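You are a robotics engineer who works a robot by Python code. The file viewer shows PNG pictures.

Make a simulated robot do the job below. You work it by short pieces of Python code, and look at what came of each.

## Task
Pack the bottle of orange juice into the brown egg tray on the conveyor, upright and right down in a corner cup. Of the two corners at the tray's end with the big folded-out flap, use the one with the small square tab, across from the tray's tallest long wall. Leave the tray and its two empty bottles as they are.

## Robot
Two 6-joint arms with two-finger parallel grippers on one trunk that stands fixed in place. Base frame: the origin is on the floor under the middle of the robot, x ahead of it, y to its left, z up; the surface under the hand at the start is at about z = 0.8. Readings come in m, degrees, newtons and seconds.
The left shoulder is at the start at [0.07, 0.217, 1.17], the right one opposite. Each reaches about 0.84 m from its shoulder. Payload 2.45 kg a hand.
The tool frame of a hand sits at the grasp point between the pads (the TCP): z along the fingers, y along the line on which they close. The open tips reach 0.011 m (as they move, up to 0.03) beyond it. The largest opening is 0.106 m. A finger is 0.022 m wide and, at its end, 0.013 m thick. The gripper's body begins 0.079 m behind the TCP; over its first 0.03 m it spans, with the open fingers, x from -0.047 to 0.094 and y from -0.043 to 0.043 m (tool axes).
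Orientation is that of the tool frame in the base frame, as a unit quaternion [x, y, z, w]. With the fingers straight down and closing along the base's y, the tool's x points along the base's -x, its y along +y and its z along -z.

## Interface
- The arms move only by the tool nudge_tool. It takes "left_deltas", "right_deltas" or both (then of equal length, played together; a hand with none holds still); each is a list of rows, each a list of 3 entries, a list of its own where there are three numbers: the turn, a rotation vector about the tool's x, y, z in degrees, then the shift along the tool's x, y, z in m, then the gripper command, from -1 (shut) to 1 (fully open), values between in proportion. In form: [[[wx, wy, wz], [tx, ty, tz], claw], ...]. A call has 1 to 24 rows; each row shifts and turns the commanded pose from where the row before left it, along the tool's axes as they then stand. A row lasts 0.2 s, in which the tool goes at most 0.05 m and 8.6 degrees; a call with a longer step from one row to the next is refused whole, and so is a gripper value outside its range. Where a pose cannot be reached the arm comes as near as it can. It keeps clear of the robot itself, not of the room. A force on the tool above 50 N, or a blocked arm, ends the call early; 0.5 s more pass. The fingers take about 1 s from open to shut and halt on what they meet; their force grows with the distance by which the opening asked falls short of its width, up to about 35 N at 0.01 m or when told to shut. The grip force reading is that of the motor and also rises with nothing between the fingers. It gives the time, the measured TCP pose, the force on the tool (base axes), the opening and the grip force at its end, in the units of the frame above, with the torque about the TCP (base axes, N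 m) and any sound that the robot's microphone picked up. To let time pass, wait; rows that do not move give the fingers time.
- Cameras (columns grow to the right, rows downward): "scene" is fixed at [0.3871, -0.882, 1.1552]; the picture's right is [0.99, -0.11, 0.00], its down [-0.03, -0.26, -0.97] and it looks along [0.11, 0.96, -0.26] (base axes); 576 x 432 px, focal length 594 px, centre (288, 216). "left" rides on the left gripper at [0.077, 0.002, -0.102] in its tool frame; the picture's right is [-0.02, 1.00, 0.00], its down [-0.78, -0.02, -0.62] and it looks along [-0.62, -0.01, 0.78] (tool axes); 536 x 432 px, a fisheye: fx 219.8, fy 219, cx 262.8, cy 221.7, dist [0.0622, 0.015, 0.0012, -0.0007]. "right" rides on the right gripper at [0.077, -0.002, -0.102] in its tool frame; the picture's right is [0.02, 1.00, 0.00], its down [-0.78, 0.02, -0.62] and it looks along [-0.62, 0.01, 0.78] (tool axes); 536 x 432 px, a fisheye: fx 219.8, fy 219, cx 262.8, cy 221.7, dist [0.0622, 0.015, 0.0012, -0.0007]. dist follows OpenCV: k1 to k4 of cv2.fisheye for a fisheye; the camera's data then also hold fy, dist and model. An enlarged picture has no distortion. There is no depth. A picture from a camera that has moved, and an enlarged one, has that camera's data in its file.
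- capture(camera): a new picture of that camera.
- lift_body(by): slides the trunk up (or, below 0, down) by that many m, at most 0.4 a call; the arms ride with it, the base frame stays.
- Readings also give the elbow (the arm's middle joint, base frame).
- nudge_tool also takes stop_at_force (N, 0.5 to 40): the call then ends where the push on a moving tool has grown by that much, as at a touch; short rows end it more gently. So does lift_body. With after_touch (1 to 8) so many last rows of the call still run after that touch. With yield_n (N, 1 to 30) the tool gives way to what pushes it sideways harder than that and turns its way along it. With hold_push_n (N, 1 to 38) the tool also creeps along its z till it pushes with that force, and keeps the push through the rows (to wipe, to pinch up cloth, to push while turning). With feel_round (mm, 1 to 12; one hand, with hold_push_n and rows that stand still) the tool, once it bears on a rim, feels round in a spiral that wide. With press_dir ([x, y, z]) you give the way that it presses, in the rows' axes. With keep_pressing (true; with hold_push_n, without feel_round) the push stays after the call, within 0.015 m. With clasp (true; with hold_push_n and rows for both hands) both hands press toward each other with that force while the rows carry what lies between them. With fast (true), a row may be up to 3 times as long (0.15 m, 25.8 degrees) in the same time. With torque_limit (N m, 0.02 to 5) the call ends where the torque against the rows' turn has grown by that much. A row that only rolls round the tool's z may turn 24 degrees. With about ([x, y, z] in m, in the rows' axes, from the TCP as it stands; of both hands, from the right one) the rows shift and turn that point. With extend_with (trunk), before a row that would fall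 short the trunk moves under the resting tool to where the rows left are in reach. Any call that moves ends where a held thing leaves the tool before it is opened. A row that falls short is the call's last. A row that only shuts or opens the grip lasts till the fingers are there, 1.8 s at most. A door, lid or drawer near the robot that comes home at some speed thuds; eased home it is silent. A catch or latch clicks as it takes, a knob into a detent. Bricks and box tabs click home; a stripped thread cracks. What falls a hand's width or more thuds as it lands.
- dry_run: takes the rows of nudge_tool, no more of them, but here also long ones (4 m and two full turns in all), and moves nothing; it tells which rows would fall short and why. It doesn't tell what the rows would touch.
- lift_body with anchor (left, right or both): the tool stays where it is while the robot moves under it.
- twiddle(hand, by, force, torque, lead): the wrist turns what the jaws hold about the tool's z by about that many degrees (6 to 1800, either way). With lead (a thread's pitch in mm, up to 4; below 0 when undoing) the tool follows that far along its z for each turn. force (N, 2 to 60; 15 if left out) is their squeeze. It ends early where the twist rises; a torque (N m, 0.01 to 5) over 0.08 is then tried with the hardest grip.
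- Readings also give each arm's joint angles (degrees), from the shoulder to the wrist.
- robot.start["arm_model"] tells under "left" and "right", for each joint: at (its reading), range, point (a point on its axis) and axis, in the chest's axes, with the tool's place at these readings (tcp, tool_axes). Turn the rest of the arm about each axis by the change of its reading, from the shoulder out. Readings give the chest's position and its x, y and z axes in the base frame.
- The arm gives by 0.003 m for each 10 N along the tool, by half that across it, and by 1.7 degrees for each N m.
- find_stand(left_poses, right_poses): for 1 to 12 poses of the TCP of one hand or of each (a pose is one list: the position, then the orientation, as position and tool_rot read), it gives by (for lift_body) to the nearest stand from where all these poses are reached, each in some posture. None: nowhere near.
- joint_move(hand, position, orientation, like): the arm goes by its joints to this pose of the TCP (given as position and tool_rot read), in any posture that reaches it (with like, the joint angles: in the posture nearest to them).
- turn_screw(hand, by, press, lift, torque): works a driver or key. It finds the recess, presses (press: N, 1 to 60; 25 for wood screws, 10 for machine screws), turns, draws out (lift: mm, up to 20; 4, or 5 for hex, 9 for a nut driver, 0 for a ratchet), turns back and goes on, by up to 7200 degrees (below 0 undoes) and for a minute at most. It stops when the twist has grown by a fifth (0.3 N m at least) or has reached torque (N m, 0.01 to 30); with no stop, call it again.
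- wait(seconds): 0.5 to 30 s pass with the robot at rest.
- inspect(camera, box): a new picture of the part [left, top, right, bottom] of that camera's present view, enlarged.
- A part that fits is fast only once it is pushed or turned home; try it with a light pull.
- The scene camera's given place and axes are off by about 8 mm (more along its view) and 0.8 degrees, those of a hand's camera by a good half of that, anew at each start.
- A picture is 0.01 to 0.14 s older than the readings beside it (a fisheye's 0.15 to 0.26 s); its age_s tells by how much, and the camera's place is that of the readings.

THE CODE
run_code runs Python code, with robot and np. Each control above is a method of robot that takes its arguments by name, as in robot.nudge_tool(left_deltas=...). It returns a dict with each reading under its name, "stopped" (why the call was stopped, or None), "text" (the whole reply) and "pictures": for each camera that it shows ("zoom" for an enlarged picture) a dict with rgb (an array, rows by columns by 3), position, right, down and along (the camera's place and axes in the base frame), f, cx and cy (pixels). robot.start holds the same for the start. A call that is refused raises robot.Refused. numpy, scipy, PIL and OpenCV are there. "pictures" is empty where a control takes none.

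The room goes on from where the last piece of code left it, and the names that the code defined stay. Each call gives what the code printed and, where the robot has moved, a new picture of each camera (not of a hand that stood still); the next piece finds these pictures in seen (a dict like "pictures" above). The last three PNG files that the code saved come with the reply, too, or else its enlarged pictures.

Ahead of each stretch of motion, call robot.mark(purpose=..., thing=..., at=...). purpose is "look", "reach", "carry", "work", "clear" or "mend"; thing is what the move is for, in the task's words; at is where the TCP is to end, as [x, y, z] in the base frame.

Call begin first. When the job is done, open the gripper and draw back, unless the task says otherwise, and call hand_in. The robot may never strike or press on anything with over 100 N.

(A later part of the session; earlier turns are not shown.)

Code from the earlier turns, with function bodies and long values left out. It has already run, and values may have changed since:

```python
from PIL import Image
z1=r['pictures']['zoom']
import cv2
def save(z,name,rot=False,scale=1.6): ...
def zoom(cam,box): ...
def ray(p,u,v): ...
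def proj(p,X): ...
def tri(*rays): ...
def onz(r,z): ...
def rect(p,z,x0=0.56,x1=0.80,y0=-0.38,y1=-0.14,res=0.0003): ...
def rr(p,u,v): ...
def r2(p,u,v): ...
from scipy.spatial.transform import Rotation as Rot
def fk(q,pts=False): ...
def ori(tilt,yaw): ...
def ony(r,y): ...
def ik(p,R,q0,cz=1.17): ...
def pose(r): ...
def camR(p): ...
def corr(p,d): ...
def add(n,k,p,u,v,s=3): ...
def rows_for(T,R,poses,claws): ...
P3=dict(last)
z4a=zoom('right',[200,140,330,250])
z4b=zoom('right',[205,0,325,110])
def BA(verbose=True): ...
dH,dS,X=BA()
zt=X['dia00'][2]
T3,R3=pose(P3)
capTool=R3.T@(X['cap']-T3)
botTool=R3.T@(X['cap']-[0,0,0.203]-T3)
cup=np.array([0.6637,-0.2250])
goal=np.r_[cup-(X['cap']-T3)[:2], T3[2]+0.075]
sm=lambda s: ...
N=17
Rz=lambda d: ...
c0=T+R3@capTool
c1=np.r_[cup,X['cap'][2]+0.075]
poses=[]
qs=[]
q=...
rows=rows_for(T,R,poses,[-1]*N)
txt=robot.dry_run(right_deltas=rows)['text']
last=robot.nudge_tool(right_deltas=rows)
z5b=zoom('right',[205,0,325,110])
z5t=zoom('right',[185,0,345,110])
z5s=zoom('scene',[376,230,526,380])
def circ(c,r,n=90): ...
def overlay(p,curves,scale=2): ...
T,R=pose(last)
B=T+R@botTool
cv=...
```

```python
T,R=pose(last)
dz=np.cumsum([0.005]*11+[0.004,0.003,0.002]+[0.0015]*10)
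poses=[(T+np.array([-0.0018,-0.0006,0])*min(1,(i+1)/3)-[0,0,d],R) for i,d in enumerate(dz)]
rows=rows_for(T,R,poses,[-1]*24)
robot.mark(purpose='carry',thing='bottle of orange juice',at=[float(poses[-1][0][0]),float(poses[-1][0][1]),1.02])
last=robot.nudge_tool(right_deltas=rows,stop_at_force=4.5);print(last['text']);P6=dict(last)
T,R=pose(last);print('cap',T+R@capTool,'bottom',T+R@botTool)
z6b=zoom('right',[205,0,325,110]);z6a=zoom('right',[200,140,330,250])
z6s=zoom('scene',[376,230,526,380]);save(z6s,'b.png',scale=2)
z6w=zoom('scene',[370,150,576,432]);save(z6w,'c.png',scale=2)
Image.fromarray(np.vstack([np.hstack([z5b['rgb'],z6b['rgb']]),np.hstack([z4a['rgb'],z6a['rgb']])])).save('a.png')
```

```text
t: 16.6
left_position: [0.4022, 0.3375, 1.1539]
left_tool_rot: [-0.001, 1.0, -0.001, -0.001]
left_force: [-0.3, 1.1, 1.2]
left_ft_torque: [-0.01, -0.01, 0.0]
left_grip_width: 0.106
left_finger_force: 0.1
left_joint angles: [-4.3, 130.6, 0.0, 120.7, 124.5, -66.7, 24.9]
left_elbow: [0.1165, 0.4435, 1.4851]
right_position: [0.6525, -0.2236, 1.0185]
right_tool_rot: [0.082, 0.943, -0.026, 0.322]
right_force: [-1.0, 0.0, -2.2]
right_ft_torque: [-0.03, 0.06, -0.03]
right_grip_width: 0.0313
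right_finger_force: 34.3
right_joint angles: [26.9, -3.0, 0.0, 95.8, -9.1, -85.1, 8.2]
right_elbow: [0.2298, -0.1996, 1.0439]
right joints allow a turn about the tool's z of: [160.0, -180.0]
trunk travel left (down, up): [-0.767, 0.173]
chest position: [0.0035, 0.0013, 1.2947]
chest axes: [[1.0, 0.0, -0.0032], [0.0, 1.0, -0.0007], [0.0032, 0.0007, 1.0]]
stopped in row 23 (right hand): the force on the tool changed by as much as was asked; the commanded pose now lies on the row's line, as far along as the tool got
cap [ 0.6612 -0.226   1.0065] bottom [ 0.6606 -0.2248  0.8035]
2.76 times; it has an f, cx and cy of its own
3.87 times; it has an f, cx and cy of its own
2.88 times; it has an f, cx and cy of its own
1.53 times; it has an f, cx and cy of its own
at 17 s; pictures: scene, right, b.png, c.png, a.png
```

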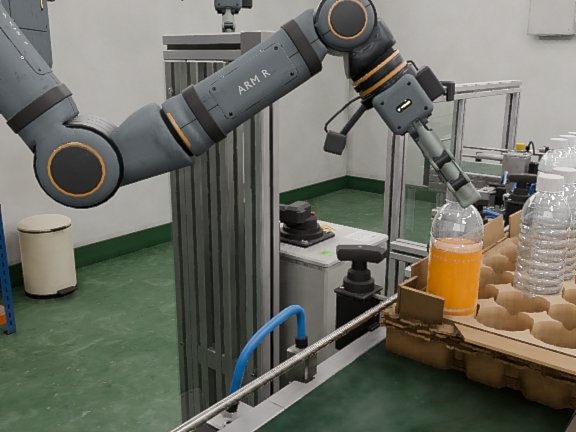

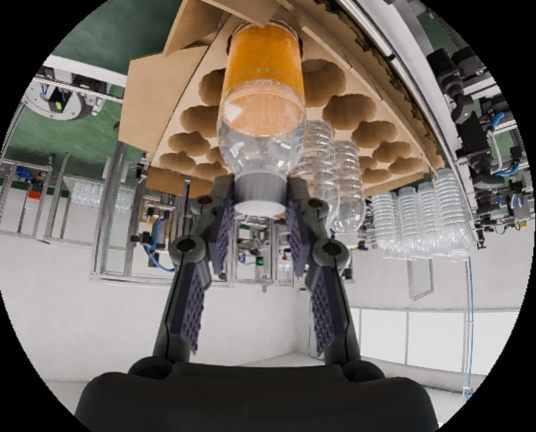

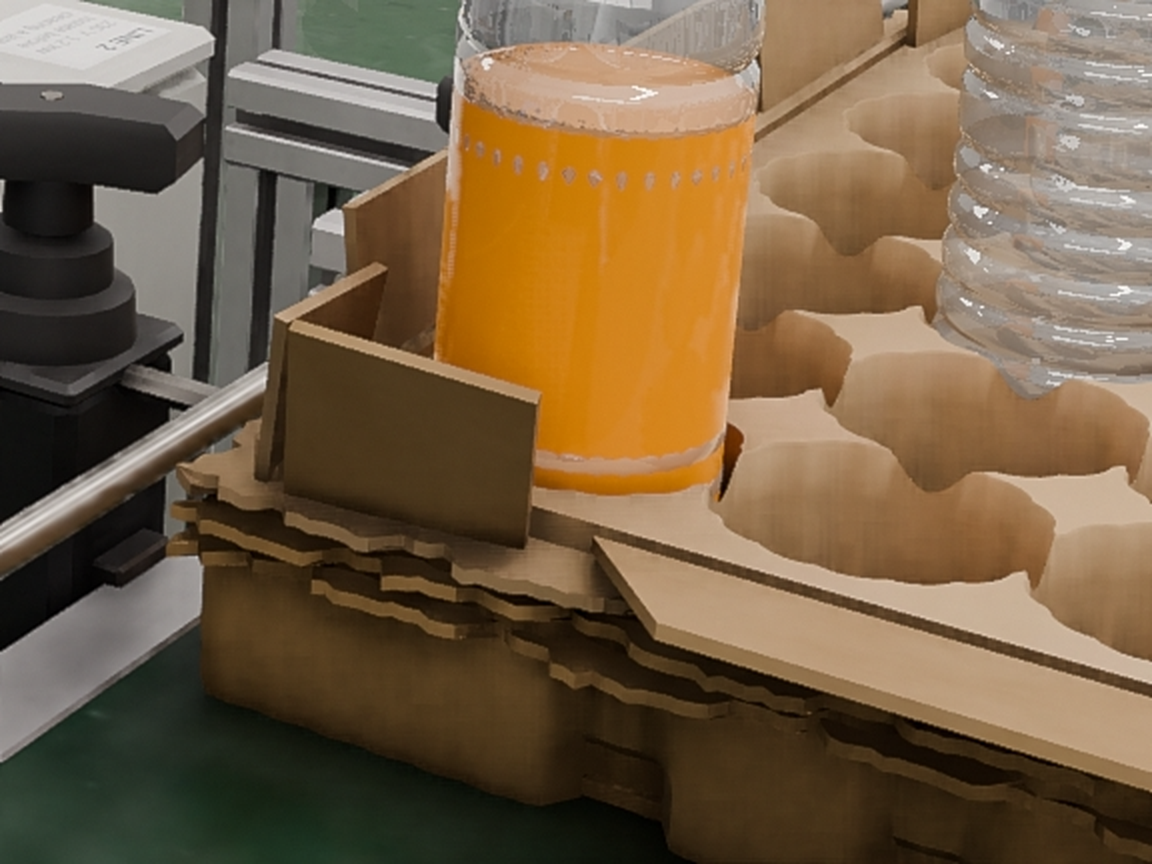

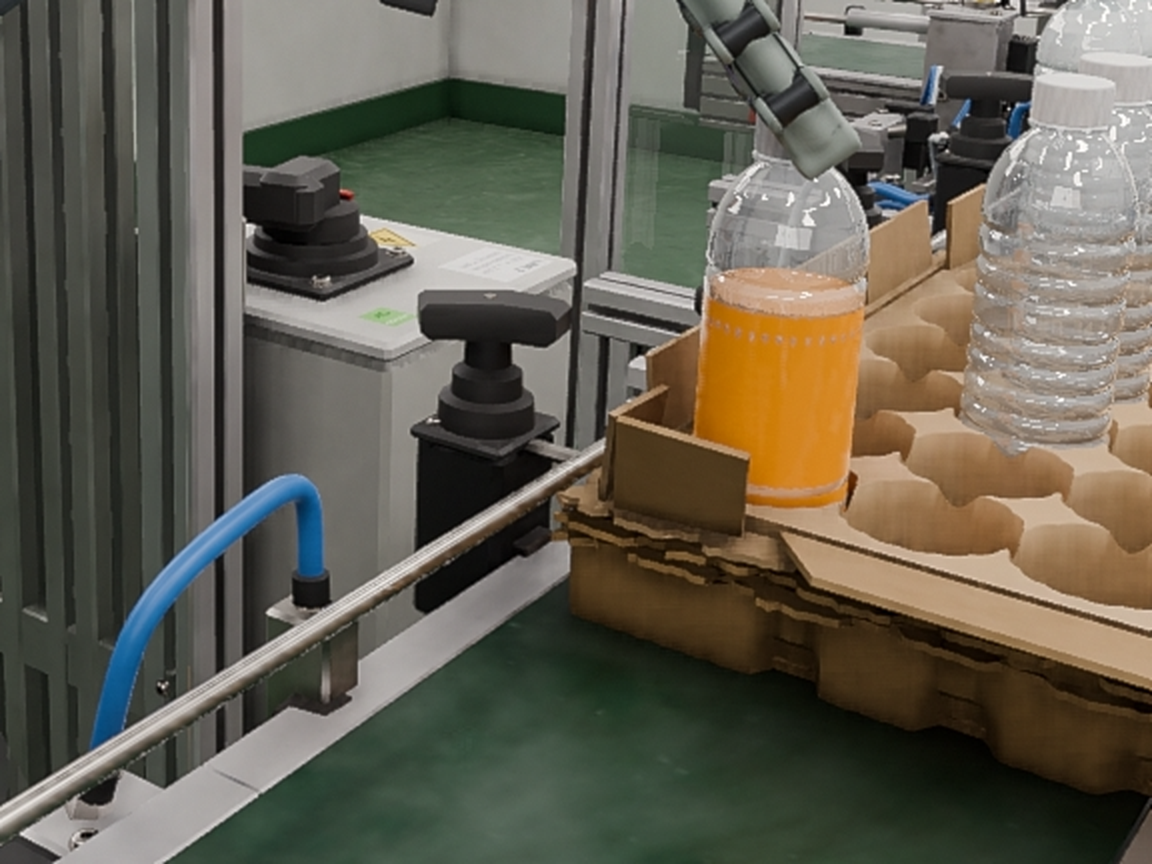

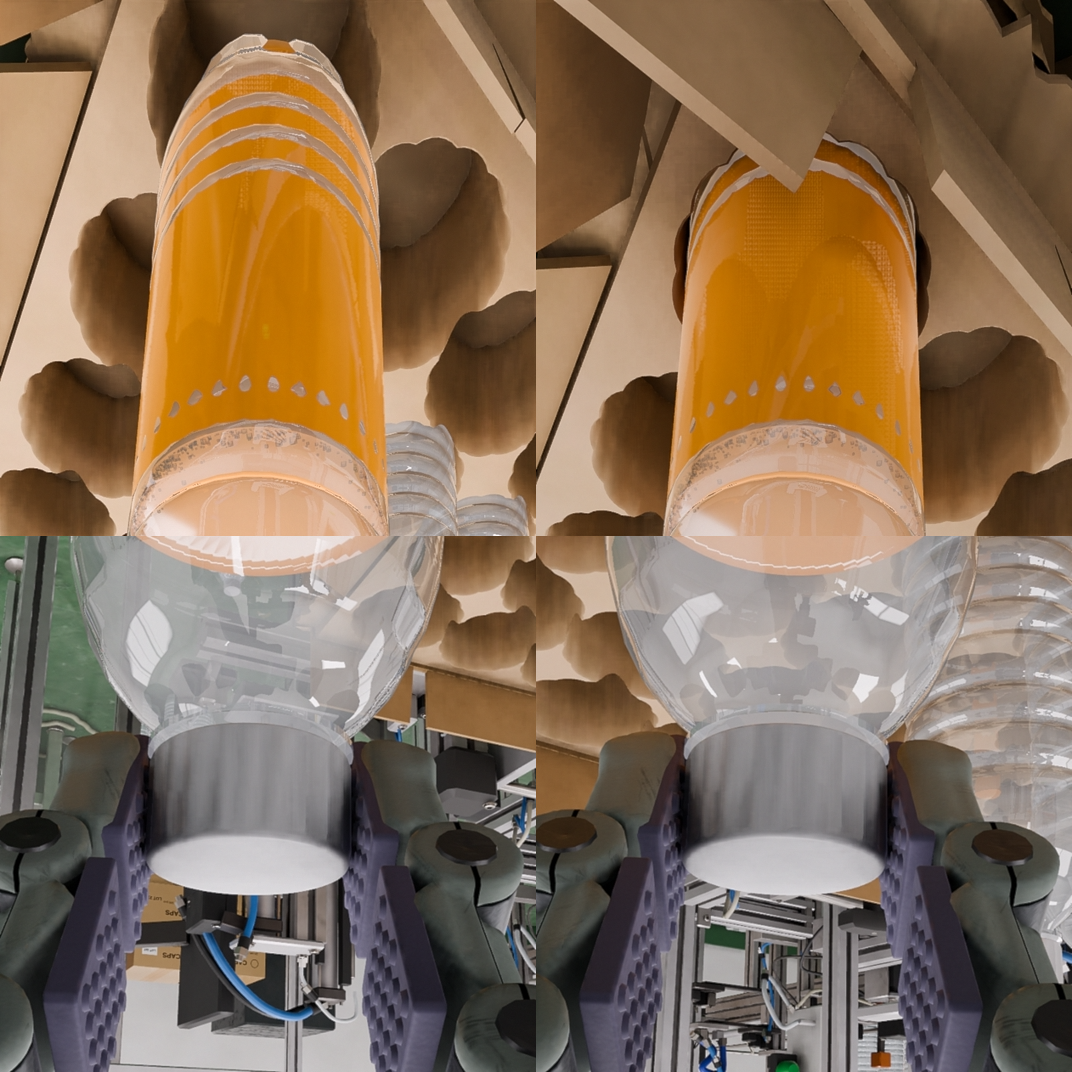

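```python
T,R=pose(last)
end=T-0.10*R[:,2]
ss=[0,0,0.04,0.17,0.38,0.62,0.83,0.96,1]
rows=rows_for(T,R,[(T+(end-T)*s,R) for s in ss],[-0.15,0.2,0.45,0.7,0.9,1,1,1,1])
txt=robot.dry_run(right_deltas=rows)['text'];print(txt);assert 'every row' in txt
robot.mark(purpose='clear',thing='bottle of orange juice',at=end.tolist())
last=robot.nudge_tool(right_deltas=rows);print(last['text']);P7=dict(last)
z7s=zoom('scene',[376,165,576,345])
pr=robot.capture(camera='right')['pictures']['right']
z7r=zoom('right',[210,30,350,200])
c=np.array([0.662,-0.2255,1.0055])
cv=[(circ(c,0.0157,40),(255,0,0)),(circ(c-[0,0,0.07],0.0308),(0,0,255)),(circ(c-[0,0,0.14],0.0308),(0,0,255))]
Image.fromarray(overlay(corr(z7s,dS),cv)).save('a.png')
Image.fromarray(overlay(corr(z7r,dH),cv)).save('b.png')
z7w=zoom('scene',[370,150,576,432])
Image.fromarray(((z7w['rgb'].astype(int)+z1['rgb'])//2).astype(np.uint8)).resize((1152,864)).save('c.png')
```

```text
every row is in reach
t: 19.4
left_position: [0.4018, 0.3378, 1.1539]
left_tool_rot: [-0.001, 1.0, -0.001, -0.001]
left_force: [0.9, -1.0, -0.3]
left_ft_torque: [0.0, 0.04, 0.02]
left_grip_width: 0.106
left_finger_force: 0.0
left_joint angles: [-4.4, 130.7, 0.0, 120.6, 124.5, -66.6, 24.9]
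left_elbow: [0.1157, 0.4411, 1.4864]
right_position: [0.5937, -0.2123, 1.096]
right_tool_rot: [0.083, 0.941, -0.03, 0.326]
right_force: [0.1, -0.2, 0.4]
right_ft_torque: [-0.01, -0.02, 0.0]
right_grip_width: 0.1056
right_finger_force: 0.2
right_joint angles: [25.9, -7.9, 0.0, 113.6, -14.3, -101.0, 3.4]
right_elbow: [0.2232, -0.1764, 1.0396]
right joints allow a turn about the tool's z of: [160.0, -170.0]
trunk travel left (down, up): [-0.767, 0.173]
chest position: [0.0029, 0.0009, 1.2942]
chest axes: [[1.0, 0.0, -0.0027], [0.0, 1.0, -0.0009], [0.0027, 0.0009, 1.0]]
2.40 times; it has an f, cx and cy of its own
2.30 times; it has an f, cx and cy of its own
1.53 times; it has an f, cx and cy of its own
at 19 s; pictures: scene, right, a.png, b.png, c.png
```

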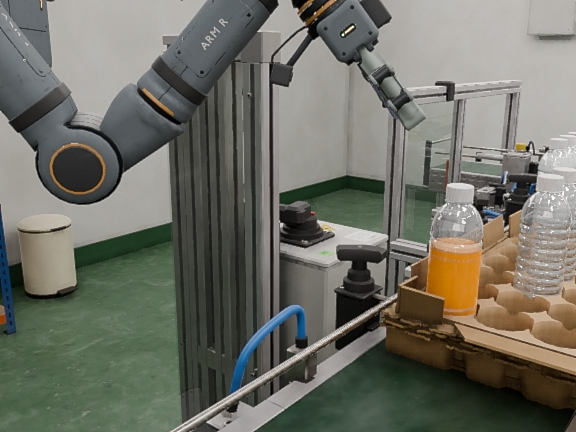

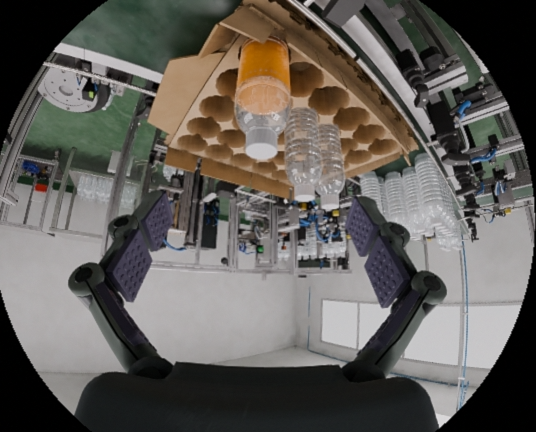

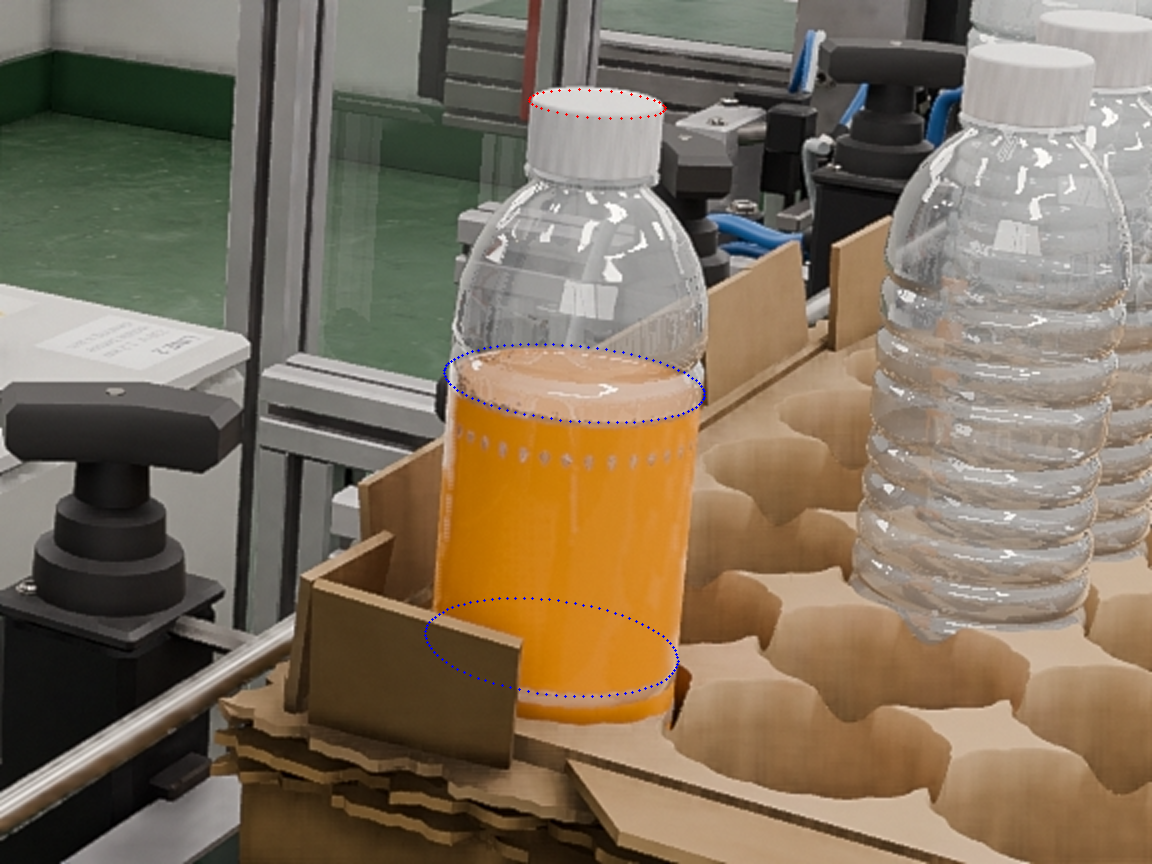

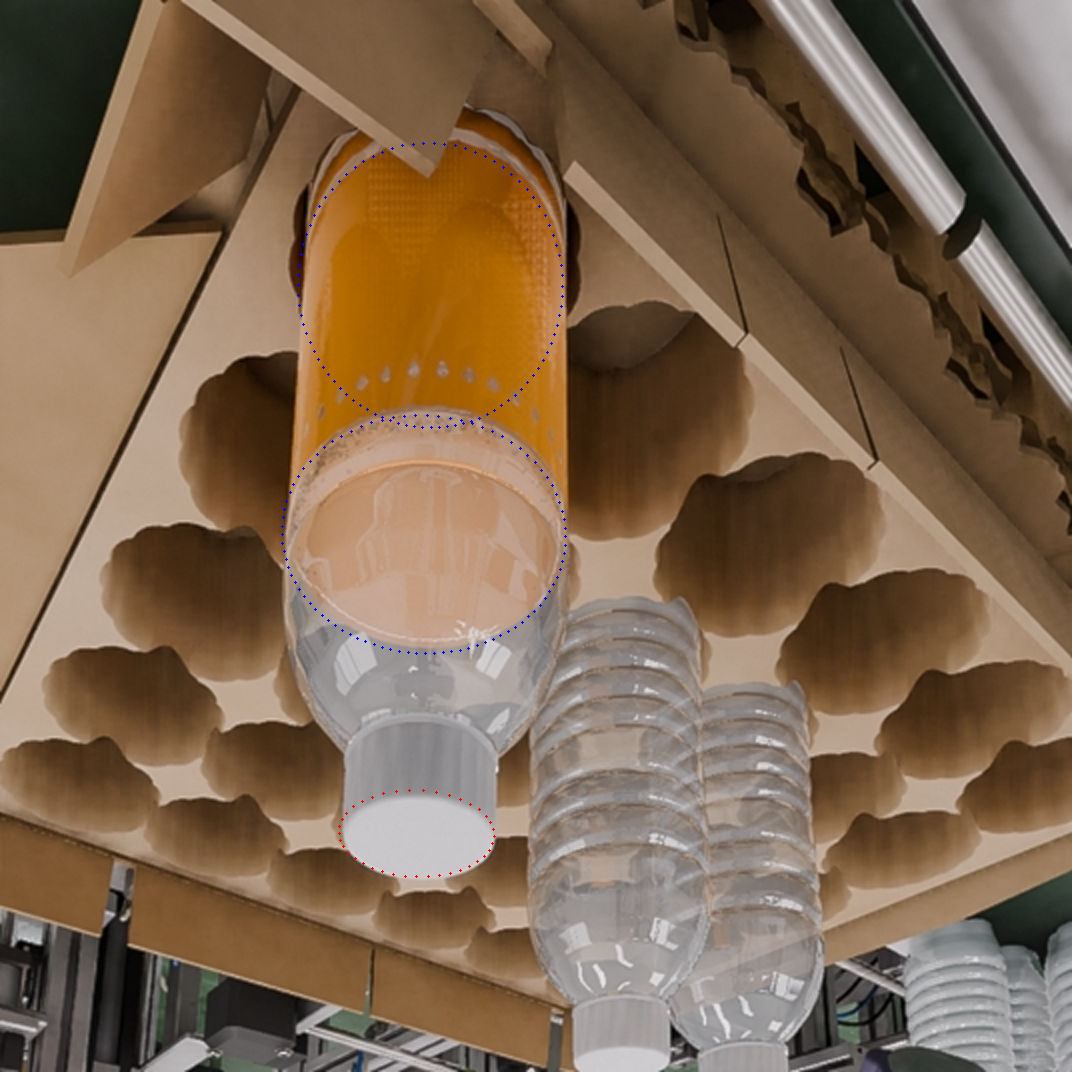

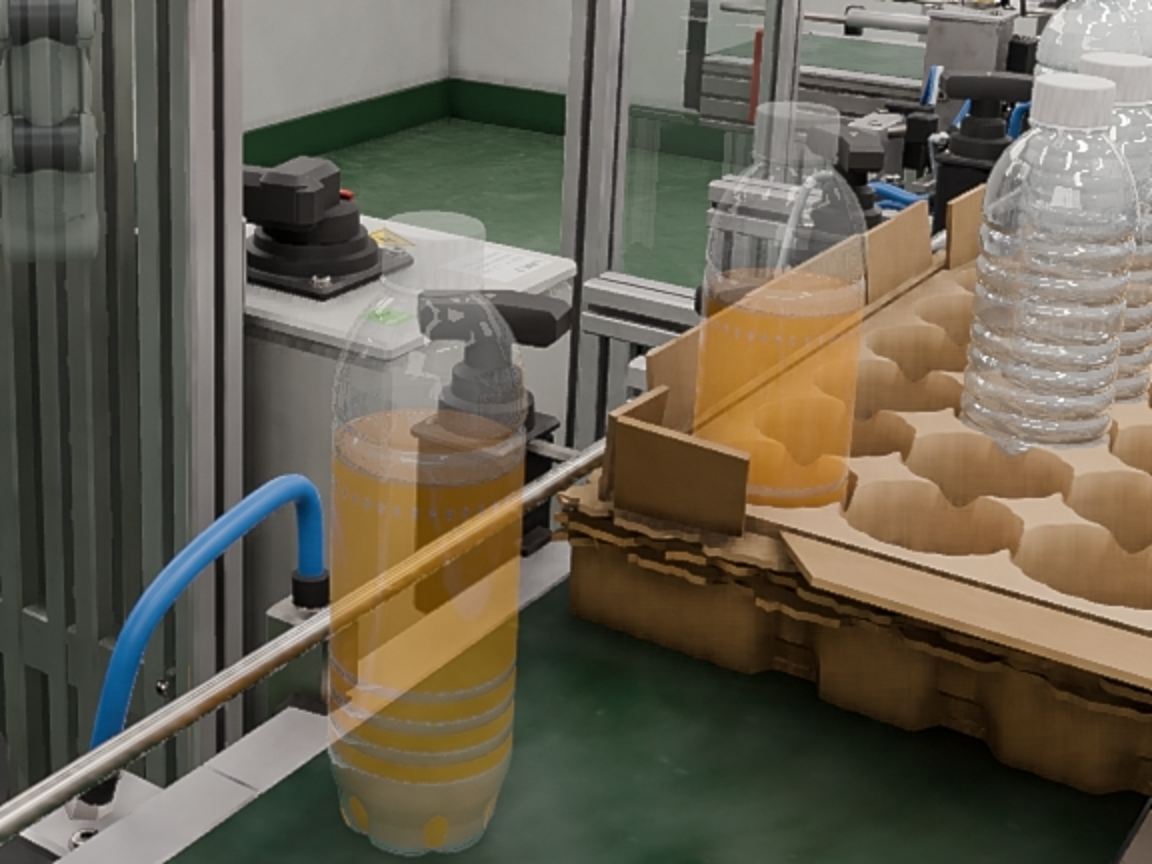

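Request:
hand_in()

```text
Handed in.
```

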